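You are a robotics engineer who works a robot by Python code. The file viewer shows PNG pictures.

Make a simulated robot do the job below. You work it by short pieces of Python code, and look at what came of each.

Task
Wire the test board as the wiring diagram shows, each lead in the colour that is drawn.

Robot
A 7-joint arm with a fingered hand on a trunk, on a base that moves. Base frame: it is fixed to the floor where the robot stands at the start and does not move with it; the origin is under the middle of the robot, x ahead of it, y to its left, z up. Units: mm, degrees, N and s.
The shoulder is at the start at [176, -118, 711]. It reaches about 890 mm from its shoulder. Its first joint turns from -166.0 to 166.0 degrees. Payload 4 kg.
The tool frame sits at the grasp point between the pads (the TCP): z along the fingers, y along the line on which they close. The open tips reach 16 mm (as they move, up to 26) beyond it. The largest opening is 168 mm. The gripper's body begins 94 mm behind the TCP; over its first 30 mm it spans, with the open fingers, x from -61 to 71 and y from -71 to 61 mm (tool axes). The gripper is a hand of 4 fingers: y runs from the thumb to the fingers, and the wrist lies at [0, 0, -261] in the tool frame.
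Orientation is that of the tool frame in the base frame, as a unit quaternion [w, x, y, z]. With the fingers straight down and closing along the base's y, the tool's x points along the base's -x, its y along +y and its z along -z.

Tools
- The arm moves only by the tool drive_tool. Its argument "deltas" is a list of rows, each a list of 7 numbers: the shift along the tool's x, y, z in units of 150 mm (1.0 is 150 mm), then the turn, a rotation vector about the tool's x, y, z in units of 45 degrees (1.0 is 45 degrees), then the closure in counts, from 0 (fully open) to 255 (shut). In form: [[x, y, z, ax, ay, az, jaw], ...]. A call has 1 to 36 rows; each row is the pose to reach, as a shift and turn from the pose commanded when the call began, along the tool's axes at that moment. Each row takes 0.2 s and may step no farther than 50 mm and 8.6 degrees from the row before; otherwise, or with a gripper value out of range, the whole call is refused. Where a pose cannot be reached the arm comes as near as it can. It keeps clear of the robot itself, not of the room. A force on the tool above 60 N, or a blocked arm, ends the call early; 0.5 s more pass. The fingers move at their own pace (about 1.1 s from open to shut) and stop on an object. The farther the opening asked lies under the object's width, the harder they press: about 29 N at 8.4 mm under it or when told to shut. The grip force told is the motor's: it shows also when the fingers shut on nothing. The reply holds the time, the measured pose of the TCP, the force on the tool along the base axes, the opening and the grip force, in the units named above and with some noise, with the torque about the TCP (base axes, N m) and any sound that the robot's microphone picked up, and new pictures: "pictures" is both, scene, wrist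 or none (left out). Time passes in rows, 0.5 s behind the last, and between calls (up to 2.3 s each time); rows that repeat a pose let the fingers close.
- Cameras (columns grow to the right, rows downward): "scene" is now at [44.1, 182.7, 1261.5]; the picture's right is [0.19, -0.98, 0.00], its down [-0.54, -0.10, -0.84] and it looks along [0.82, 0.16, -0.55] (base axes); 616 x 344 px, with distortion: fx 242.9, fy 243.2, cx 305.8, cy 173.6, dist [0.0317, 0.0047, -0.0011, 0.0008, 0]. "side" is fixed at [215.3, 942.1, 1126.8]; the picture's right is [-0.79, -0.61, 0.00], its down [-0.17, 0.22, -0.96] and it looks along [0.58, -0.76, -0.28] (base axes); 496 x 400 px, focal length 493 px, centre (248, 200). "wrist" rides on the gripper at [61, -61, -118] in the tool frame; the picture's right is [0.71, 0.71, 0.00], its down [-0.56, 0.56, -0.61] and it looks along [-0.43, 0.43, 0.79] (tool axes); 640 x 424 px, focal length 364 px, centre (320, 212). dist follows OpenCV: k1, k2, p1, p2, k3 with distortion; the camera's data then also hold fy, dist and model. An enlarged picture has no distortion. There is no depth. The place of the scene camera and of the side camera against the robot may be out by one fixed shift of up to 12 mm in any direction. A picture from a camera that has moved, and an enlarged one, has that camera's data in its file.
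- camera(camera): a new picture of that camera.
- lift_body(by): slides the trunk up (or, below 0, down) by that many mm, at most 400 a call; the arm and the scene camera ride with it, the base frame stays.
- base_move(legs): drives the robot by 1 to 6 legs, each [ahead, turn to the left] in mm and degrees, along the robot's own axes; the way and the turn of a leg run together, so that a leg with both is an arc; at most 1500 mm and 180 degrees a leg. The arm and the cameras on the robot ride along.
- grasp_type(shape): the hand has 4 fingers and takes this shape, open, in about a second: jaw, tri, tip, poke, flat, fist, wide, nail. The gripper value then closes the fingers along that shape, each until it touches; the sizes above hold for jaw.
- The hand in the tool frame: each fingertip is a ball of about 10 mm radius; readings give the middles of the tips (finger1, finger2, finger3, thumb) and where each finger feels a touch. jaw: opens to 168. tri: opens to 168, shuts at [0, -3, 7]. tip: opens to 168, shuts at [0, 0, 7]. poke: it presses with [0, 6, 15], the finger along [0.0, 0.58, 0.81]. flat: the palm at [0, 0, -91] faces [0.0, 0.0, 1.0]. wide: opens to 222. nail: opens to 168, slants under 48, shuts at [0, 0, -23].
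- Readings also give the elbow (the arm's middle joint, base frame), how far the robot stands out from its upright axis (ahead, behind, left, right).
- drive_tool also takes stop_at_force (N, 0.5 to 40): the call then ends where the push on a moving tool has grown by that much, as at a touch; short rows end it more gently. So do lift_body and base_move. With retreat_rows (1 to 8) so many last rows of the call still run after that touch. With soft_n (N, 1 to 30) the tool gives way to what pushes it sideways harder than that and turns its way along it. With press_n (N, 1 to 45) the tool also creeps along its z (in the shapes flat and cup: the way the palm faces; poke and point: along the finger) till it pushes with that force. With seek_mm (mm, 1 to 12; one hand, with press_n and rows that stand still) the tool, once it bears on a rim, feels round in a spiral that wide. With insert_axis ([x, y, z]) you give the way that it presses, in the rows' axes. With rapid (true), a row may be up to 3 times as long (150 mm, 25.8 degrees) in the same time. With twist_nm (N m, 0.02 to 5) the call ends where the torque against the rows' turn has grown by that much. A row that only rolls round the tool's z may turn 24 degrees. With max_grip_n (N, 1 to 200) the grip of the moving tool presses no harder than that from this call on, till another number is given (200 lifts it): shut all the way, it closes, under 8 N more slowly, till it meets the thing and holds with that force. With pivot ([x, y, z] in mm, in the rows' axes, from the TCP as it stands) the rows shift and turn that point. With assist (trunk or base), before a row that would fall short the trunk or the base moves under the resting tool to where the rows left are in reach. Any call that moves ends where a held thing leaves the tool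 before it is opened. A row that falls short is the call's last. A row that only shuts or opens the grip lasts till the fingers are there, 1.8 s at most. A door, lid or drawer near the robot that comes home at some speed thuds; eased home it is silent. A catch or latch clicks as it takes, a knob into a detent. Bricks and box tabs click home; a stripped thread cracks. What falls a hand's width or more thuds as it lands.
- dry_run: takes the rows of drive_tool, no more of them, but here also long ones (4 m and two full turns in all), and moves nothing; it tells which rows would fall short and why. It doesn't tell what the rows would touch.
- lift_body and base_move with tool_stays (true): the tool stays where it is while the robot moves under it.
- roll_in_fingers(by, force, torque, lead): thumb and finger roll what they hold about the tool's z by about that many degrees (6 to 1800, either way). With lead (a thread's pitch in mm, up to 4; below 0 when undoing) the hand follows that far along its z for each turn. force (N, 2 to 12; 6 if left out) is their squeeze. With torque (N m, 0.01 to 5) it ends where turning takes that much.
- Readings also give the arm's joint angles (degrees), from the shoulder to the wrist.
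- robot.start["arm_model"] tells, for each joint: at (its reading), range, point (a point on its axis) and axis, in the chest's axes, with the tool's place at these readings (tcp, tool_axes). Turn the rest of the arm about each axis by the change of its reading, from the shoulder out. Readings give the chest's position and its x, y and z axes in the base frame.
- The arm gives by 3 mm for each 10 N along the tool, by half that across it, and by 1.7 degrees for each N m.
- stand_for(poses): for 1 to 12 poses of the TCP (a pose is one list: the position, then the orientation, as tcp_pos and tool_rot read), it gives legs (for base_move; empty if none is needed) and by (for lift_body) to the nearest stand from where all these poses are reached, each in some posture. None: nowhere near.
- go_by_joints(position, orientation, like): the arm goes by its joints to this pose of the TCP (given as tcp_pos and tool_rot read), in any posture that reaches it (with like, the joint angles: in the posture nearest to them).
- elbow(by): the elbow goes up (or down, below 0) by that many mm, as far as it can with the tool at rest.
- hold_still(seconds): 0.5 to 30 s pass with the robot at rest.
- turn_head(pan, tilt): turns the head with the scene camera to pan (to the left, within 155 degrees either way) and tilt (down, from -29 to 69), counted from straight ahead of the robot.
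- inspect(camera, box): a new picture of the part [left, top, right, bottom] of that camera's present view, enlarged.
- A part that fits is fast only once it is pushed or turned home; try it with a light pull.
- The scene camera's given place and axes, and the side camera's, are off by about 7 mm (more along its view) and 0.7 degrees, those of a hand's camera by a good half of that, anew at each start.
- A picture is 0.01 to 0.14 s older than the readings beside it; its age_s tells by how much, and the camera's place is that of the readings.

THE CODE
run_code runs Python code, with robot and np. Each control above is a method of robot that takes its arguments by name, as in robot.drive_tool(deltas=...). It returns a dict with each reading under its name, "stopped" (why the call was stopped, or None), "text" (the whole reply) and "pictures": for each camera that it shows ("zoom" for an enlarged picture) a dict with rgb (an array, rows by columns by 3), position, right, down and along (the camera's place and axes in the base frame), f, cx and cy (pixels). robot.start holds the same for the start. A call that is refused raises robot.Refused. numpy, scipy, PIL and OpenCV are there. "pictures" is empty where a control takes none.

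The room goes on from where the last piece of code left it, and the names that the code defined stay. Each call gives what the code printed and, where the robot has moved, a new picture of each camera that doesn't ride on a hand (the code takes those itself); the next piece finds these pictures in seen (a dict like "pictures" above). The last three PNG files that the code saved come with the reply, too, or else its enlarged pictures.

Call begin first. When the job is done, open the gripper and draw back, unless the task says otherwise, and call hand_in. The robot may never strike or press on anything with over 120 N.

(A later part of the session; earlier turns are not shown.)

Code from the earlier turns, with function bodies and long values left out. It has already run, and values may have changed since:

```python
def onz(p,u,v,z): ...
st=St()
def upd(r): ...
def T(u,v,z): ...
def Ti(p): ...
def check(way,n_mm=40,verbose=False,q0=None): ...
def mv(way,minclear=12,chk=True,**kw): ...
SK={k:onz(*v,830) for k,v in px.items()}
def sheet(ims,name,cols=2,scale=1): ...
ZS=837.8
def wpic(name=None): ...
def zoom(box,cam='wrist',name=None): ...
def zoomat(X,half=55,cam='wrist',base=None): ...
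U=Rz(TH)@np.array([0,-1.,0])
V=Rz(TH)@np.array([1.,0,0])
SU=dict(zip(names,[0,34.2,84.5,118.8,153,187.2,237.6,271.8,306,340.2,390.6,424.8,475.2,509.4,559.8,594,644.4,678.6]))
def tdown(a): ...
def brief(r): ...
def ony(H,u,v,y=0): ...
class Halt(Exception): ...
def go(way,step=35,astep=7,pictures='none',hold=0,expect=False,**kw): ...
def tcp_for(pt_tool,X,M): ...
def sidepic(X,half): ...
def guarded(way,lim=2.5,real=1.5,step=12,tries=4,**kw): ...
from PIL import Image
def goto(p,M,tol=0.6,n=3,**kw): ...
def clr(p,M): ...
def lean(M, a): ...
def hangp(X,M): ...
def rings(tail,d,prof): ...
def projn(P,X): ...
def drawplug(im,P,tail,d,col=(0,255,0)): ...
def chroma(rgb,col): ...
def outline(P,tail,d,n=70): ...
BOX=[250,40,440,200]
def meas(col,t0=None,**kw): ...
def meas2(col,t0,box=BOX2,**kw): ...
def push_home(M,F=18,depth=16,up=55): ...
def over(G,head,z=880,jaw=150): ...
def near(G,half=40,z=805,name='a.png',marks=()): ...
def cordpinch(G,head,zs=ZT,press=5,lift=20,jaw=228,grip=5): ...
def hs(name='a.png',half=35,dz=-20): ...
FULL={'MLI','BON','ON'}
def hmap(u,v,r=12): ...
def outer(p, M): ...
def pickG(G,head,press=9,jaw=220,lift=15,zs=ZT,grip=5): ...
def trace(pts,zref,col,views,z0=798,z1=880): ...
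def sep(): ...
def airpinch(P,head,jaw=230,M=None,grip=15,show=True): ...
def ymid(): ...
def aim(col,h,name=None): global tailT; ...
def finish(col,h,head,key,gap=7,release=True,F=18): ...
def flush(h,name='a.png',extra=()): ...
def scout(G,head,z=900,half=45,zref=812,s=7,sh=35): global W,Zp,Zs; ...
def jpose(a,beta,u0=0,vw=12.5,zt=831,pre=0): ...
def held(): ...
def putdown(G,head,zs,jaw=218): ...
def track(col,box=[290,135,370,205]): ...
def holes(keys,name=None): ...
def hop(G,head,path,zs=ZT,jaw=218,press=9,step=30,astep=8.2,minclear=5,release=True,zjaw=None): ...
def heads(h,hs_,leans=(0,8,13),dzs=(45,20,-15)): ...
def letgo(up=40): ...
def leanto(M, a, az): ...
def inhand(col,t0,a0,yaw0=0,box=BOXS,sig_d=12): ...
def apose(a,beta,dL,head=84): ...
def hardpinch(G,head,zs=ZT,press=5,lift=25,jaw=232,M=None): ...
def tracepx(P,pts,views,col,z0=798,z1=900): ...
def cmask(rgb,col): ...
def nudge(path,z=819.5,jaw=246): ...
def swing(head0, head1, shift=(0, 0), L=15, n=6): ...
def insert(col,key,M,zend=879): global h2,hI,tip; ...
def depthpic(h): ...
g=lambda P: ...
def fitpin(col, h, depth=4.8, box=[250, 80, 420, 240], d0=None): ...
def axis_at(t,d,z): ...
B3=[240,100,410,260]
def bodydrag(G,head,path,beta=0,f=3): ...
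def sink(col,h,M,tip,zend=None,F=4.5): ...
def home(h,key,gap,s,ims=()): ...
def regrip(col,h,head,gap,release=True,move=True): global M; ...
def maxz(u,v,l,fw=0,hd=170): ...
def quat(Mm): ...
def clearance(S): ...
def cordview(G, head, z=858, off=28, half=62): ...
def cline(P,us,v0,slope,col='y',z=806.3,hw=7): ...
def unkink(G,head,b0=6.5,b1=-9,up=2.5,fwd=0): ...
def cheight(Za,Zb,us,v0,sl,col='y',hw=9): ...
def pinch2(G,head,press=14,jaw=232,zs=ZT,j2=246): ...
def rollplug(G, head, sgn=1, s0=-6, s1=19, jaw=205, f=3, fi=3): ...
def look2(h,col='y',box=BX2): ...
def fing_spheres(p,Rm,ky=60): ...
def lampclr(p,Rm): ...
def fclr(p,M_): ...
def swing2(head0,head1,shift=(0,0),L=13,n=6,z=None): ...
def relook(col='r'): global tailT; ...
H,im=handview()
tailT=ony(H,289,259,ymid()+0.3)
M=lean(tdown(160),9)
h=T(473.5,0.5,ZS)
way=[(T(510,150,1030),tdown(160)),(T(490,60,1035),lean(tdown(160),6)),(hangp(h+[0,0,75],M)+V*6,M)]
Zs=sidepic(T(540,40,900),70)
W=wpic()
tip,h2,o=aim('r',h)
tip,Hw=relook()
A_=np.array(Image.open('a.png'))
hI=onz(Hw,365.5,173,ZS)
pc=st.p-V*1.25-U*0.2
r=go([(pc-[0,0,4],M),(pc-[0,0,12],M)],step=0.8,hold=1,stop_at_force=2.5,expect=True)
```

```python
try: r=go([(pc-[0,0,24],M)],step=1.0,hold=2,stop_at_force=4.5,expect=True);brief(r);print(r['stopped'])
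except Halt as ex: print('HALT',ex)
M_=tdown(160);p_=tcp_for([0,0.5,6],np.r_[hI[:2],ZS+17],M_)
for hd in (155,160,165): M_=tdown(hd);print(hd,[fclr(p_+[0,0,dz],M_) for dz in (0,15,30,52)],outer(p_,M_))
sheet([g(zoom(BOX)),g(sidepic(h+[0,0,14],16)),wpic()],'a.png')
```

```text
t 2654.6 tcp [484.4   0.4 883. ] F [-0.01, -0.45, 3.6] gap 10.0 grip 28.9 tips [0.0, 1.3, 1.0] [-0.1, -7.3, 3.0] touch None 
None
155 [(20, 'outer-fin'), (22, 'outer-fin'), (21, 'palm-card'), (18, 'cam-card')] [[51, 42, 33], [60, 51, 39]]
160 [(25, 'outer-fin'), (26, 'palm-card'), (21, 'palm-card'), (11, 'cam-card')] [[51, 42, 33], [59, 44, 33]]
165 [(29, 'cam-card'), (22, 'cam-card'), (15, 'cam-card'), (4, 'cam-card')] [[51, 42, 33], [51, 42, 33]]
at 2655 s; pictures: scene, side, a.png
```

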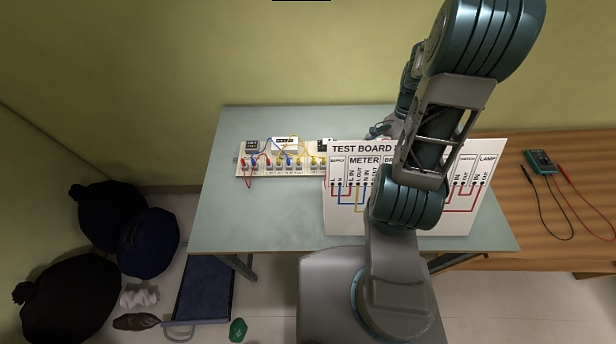

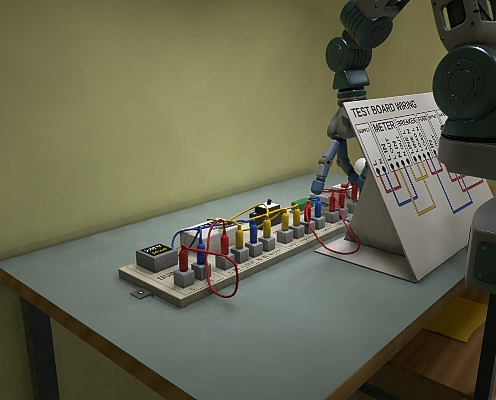

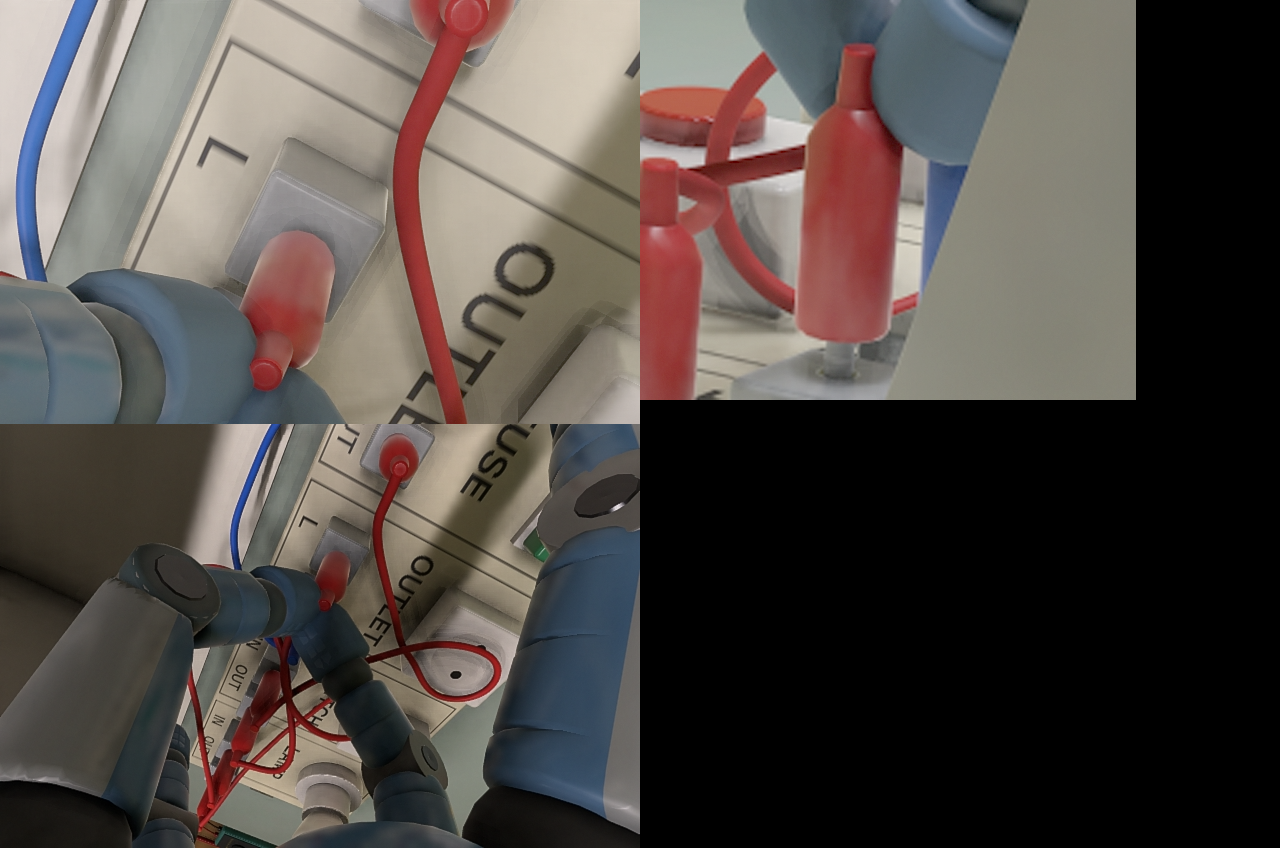

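```python
hI=T(472.6,0.8,ZS)
ims,s=regrip('r',hI,158,6)
sheet(ims+[wpic(),g(sidepic(h+[0,0,20],22))],'a.png')
```

```text
outer [[51, 42, 33], [61, 51, 35]]
clearance now (24, 'outer-fin')
tail [472.5   1.6 883. ] lean [0.  0.9] at block [472.5   0.9 837.8] 64 0.08
  err [-0.6  0.3]
t 2659.0 tcp [471.5   0.5 868.9] F [-0.16, 0.01, 0.47] gap 5.3 grip 5.1 tips [0.1, 14.2, 6.2] [-0.4, -13.1, 7.6] touch [None, [0.2, 7.1, 6.3], None, [0.1, -6.1, 6.9]] 
contact [-0.5 -0.3  6.7] tips [-0.2  0.5  6.9] rel [-0.3 -0.8 -0.2] grip 5.1 F [-0.02, -0.38, 1.06]
at 2660 s; pictures: scene, side, a.png
```

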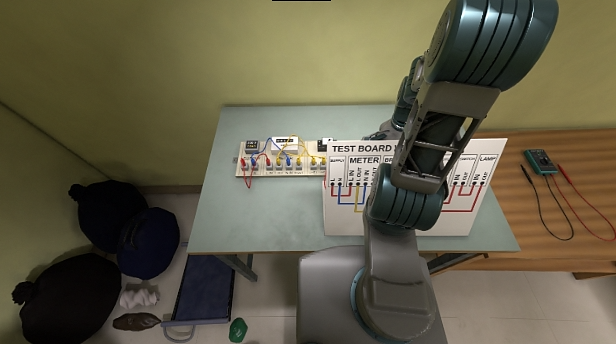

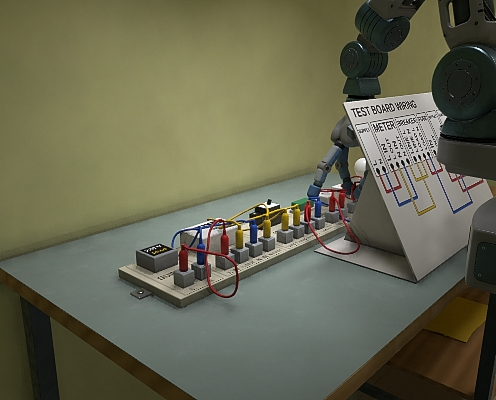

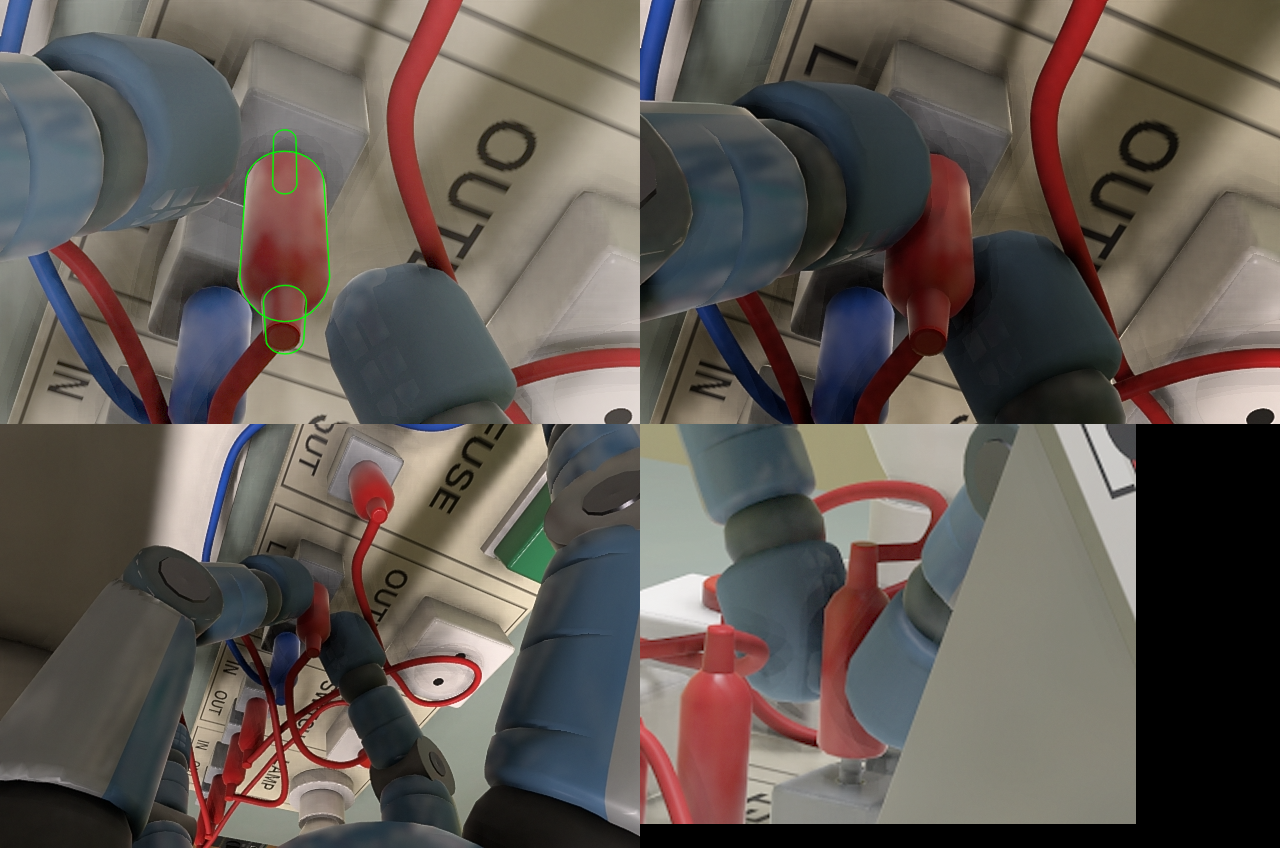

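```python
push_home(M,F=18,depth=20);FULL.add('OL')
Z2=zoom(B3)
way=[(st.p+[0,0,32],M),(st.p+[0,0,62]+V*8,lean(M,6)),(st.p+[0,0,110]+V*45,lean(M,4))];print(check(way))
guarded(way,lim=3,step=8,minclear=10);brief(st.r)
flush(hI,'a.png',extra=[Z2,sidepic(T(470,20,860),45)])
```

```text
contact [-0.1  1.2  6.9] tips [0.1 1.5 5.8] rel [-0.2 -0.3  1.1] grip 25.5 F [0.05, -0.03, -0.21]
t 2666.1 tcp [471.1  -0.1 860.7] F [-0.4, 0.3, 2.5] gap 6.5 grip 26.0 tips [0.1, 14.2, 6.2] [0.1, -11.2, 5.4] touch [None, [1.1, 8.1, 6.6], None, [-1.3, -5.8, 6.0]] 
went 7.7 stopped
{'clear': (19, 'palm-card'), 'err': np.float64(0.0), 'lim': 9, 'q': [4.0, 9.0, 6.0, 117.0, 2.0, 61.0, 7.0]}
t 2673.9 tcp [470.7  43.5 970. ] F [0.2, -0.2, -0.2] gap 27.3 grip 0.1 tips [-0.4, 23.1, 6.0] [0.9, -23.0, 7.0] touch None
at 2674 s; pictures: scene, side, a.png
```

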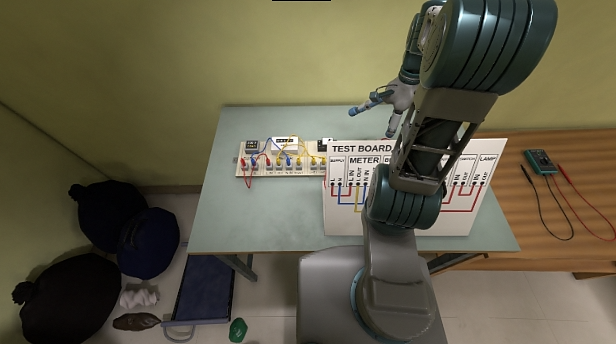

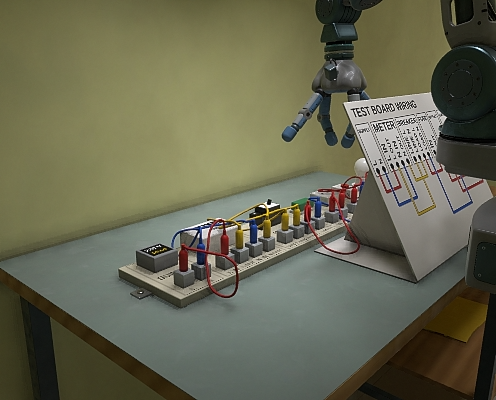

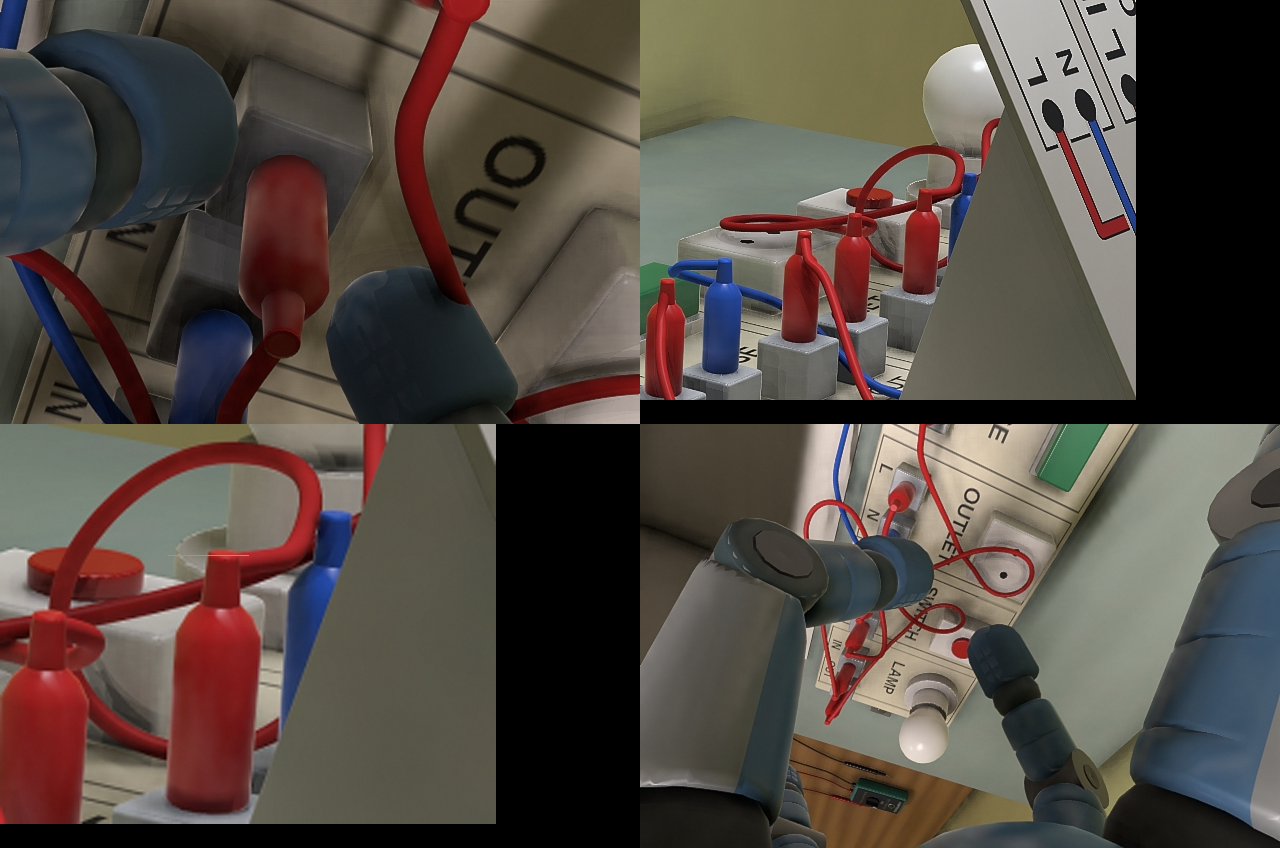

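```python
way=[(T(490,150,1000),tdown(150),200),(T(540,155,990),tdown(90)),(T(600,170,945),tdown(45),40)];print(check(way));mv(way,hold=3,minclear=12)
print(SU)
def rowview(keys,name):
    W=wpic();ims=[]
    for ks in keys:
        X=np.mean([SK[k] for k in ks],0)+[0,0,16];Z=zoomat(X,62,base=W);o=g(Z).copy()
        for k in ks: o=drawplug(o,Z,SK[k]+[0,0,39.6],np.array([0,0,-1.]))
        ims.append(g(Z));ims.append(o)
    sheet(ims,name);return W
W=rowview([('OL','ON'),('WI','WO'),('LI','LO')],'a.png');sheet([g(W)],'b.png',cols=1)
```

```text
{'clear': (40, 'cam-wall'), 'err': np.float64(0.0), 'lim': 38, 'q': [2.0, 24.0, 38.0, 74.0, -0.0, 68.0, 109.0]}
{'SL': 0, 'SN': 34.2, 'MLI': 84.5, 'MLO': 118.8, 'MNI': 153, 'MNO': 187.2, 'BLL': 237.6, 'BLN': 271.8, 'BOL': 306, 'BON': 340.2, 'FI': 390.6, 'FO': 424.8, 'OL': 475.2, 'ON': 509.4, 'WI': 559.8, 'WO': 594, 'LI': 644.4, 'LO': 678.6}
at 2679 s; pictures: scene, side, a.png, b.png
```

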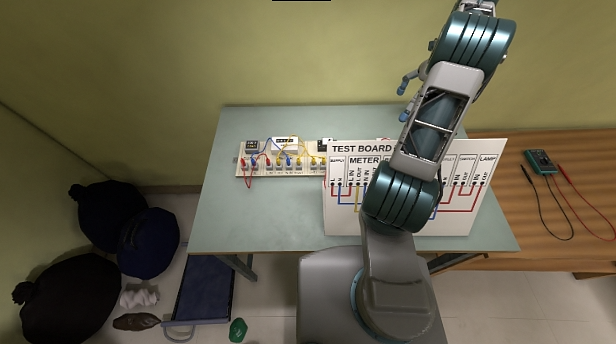

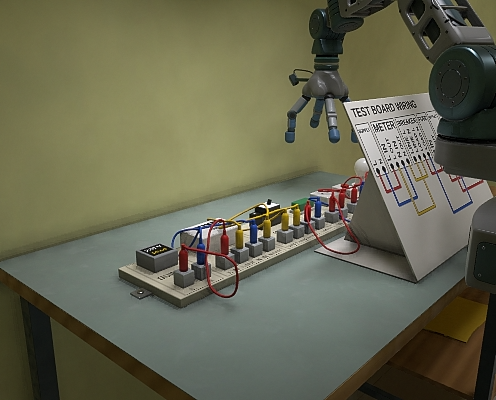

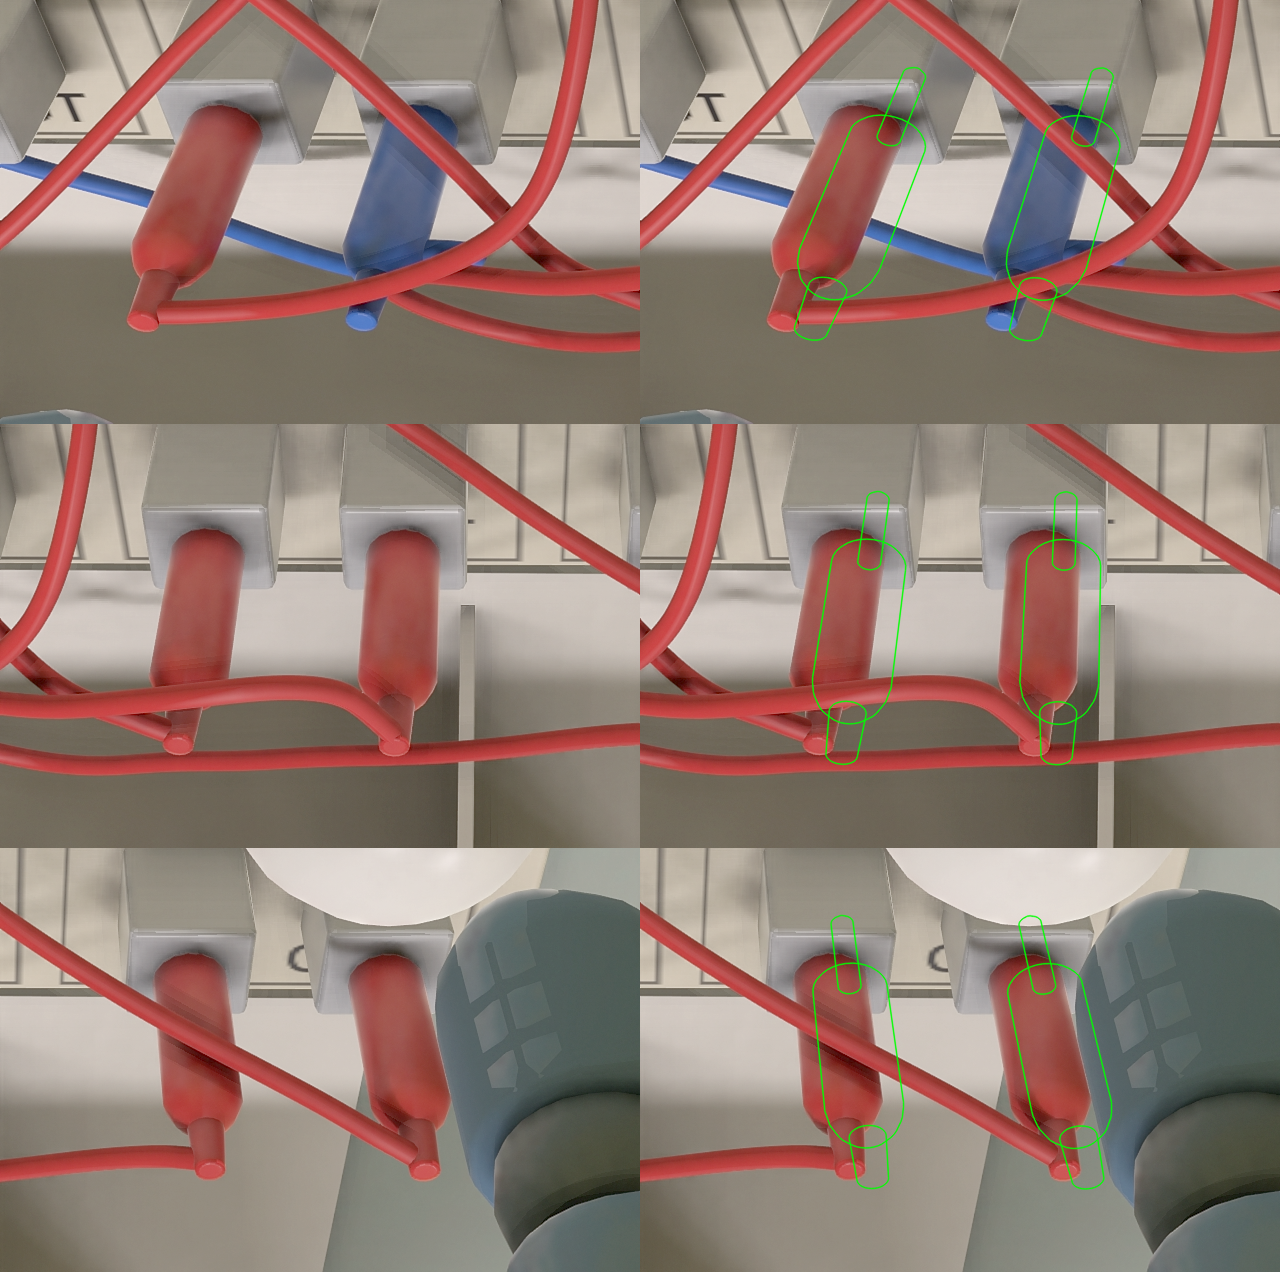

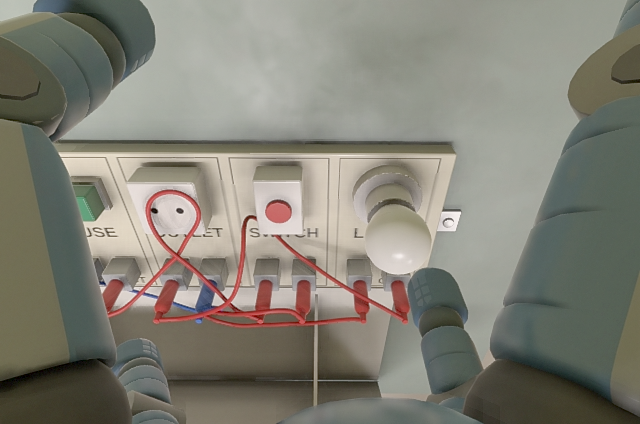

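```python
def rowview2(keys):
    W=wpic();return W,[g(zoomat(np.mean([SK[k] for k in ks],0)+[0,0,16],62,base=W)) for ks in keys]
way=[(T(335,170,945),tdown(45),40)];print(check(way));mv(way,hold=3,minclear=12)
W1,i1=rowview2([('BLL','BLN'),('BOL','BON'),('FI','FO')])
way=[(T(95,170,945),tdown(45),40)];print(check(way));mv(way,hold=3,minclear=12)
W2,i2=rowview2([('SL','SN'),('MLI','MLO'),('MNI','MNO')])
sheet(i2+i1,'a.png');sheet([g(W2),g(W1)],'b.png')
```

```text
{'clear': (39, 'cam-wall'), 'err': np.float64(0.0), 'lim': 38, 'q': [-21.0, 22.0, 30.0, 88.0, 0.0, 62.0, 134.0]}
{'clear': (40, 'cam-wall'), 'err': np.float64(0.0), 'lim': 13, 'q': [-34.0, 11.0, 44.0, 65.0, 0.0, 71.0, 159.0]}
at 2683 s; pictures: scene, side, a.png, b.png
```

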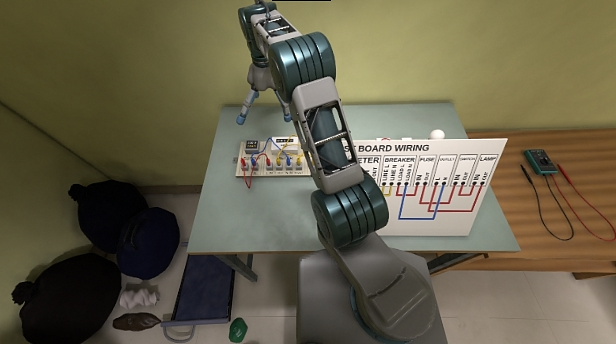

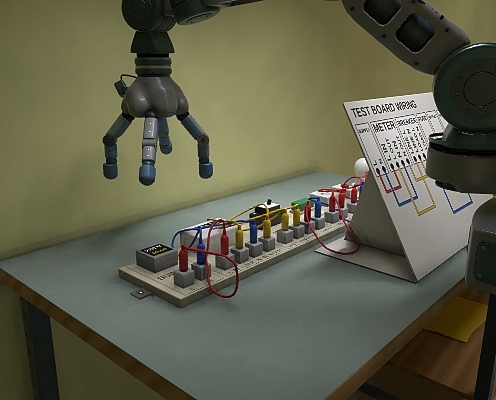

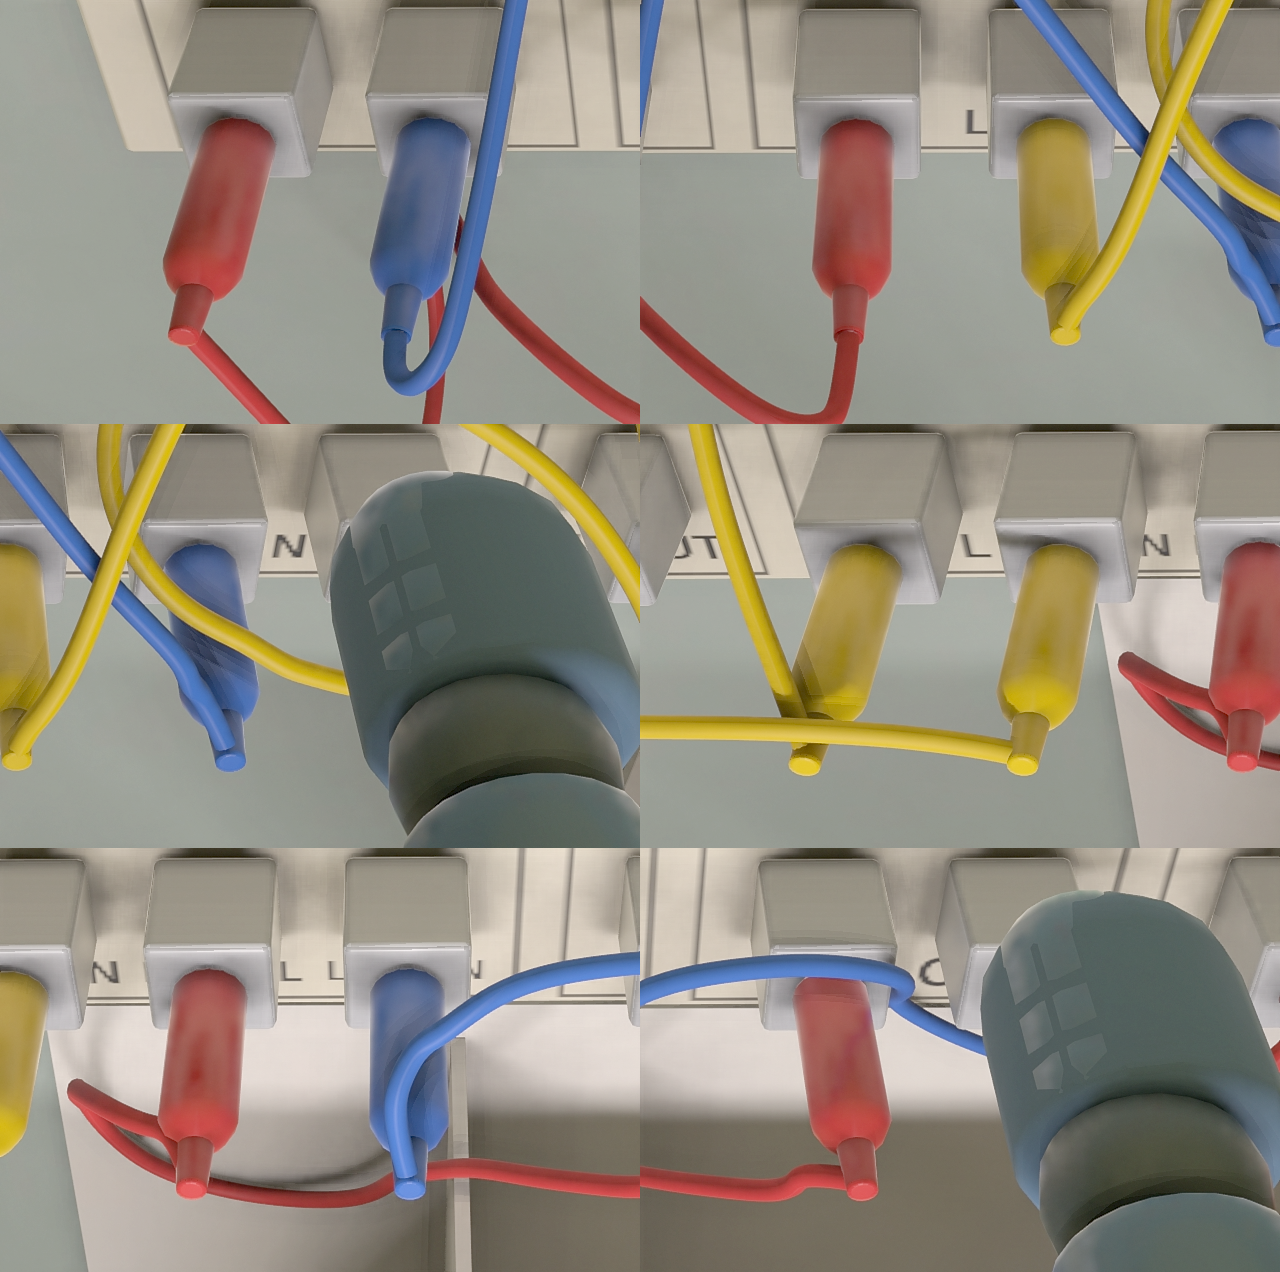

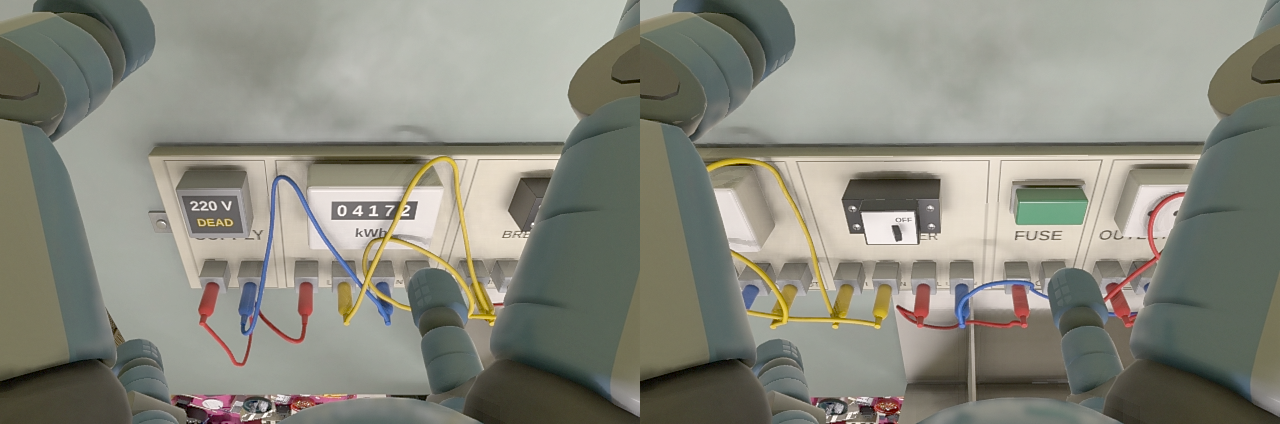

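```python
Z1=robot.inspect(camera='scene',box=[360,135,515,235])['pictures']['zoom']
way=[(T(120,160,1020),tdown(70),120),(T(250,160,1080),tdown(160),120),(T(700,170,1060),tdown(190),120)];print(check(way));mv(way,hold=2)
Z2=robot.inspect(camera='scene',box=[318,135,450,235])['pictures']['zoom']
Z3=robot.inspect(camera='side',box=[345,95,496,250])['pictures']['zoom']
sheet([Z2,Z1,Z3],'a.png',scale=1.3)
```

```text
{'clear': (38, 'outer-wall'), 'err': np.float64(0.0), 'lim': 17, 'q': [27.0, 1.0, 49.0, 33.0, 0.0, 98.0, -39.0]}
at 2690 s; pictures: scene, side, a.png
```

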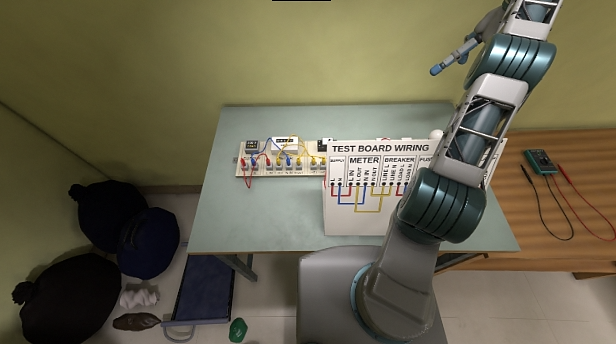

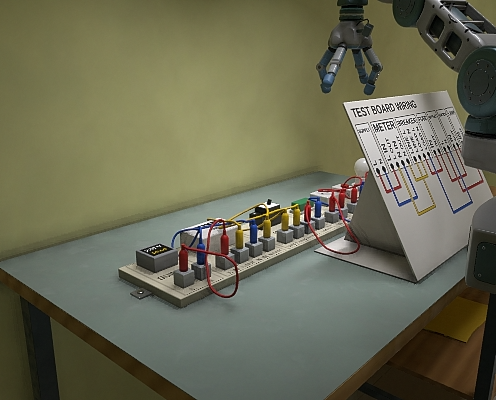

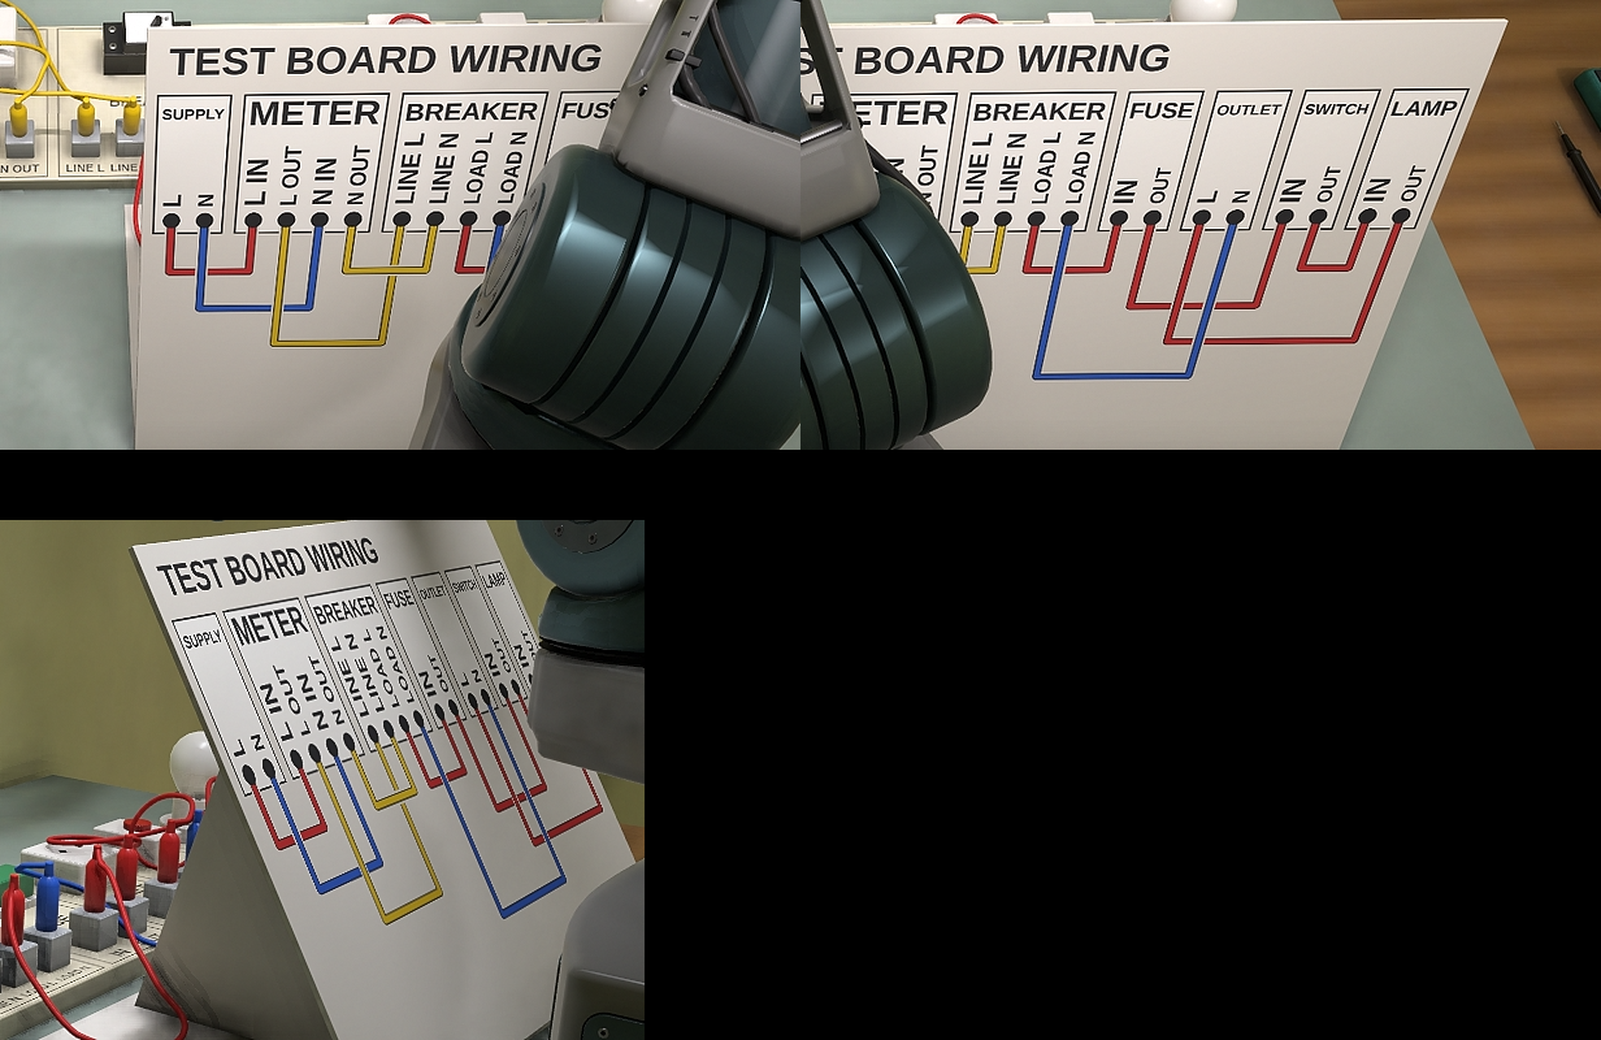

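```python
way=[(T(500,160,1090),tdown(170),0),(T(200,130,1120),tdown(170),0)];print(check(way));mv(way,hold=3,max_grip_n=200)
r=upd(robot.hold_still(seconds=2));brief(r)
Za=sidepic(T(90,10,850),75);Zb=sidepic(T(340,10,850),70);Zc=robot.inspect(camera='scene',box=[225,120,345,200])['pictures']['zoom']
sheet([Za,Zb,Zc],'a.png')
```

```text
{'clear': (56, 'link0-card'), 'err': np.float64(0.1), 'lim': 21, 'q': [-14.0, -7.0, 21.0, 66.0, 0.0, 93.0, 30.0]}
SHORT by 4.0 []
t 2695.6 tcp [ 200.3  126.1 1120.4] F [-0.06, 0.02, -0.09] gap 168.2 grip 0.0 tips [0.3, 93.1, 7.1] [-0.1, -94.3, 7.2] touch None
at 2696 s; pictures: scene, side, a.png
```

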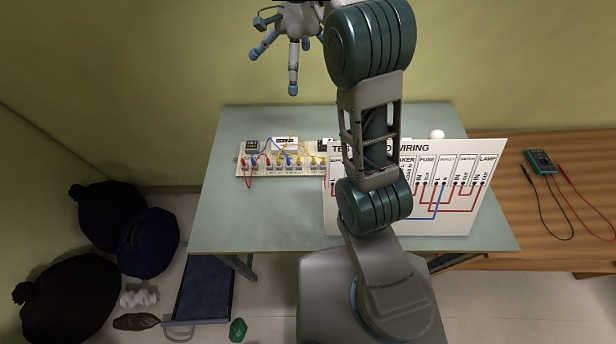

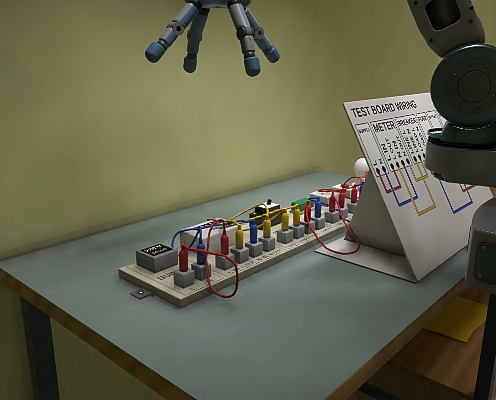

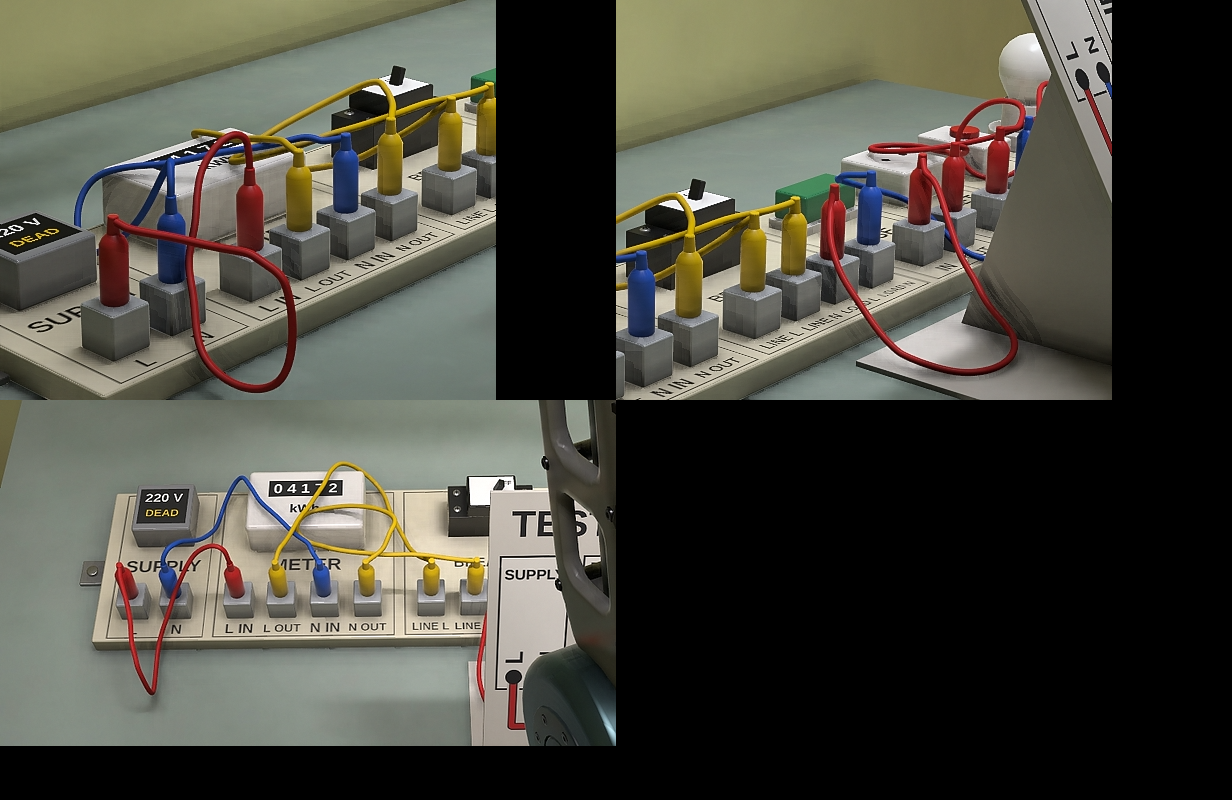

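Request:
hand_in()

```text
Handed in.
```

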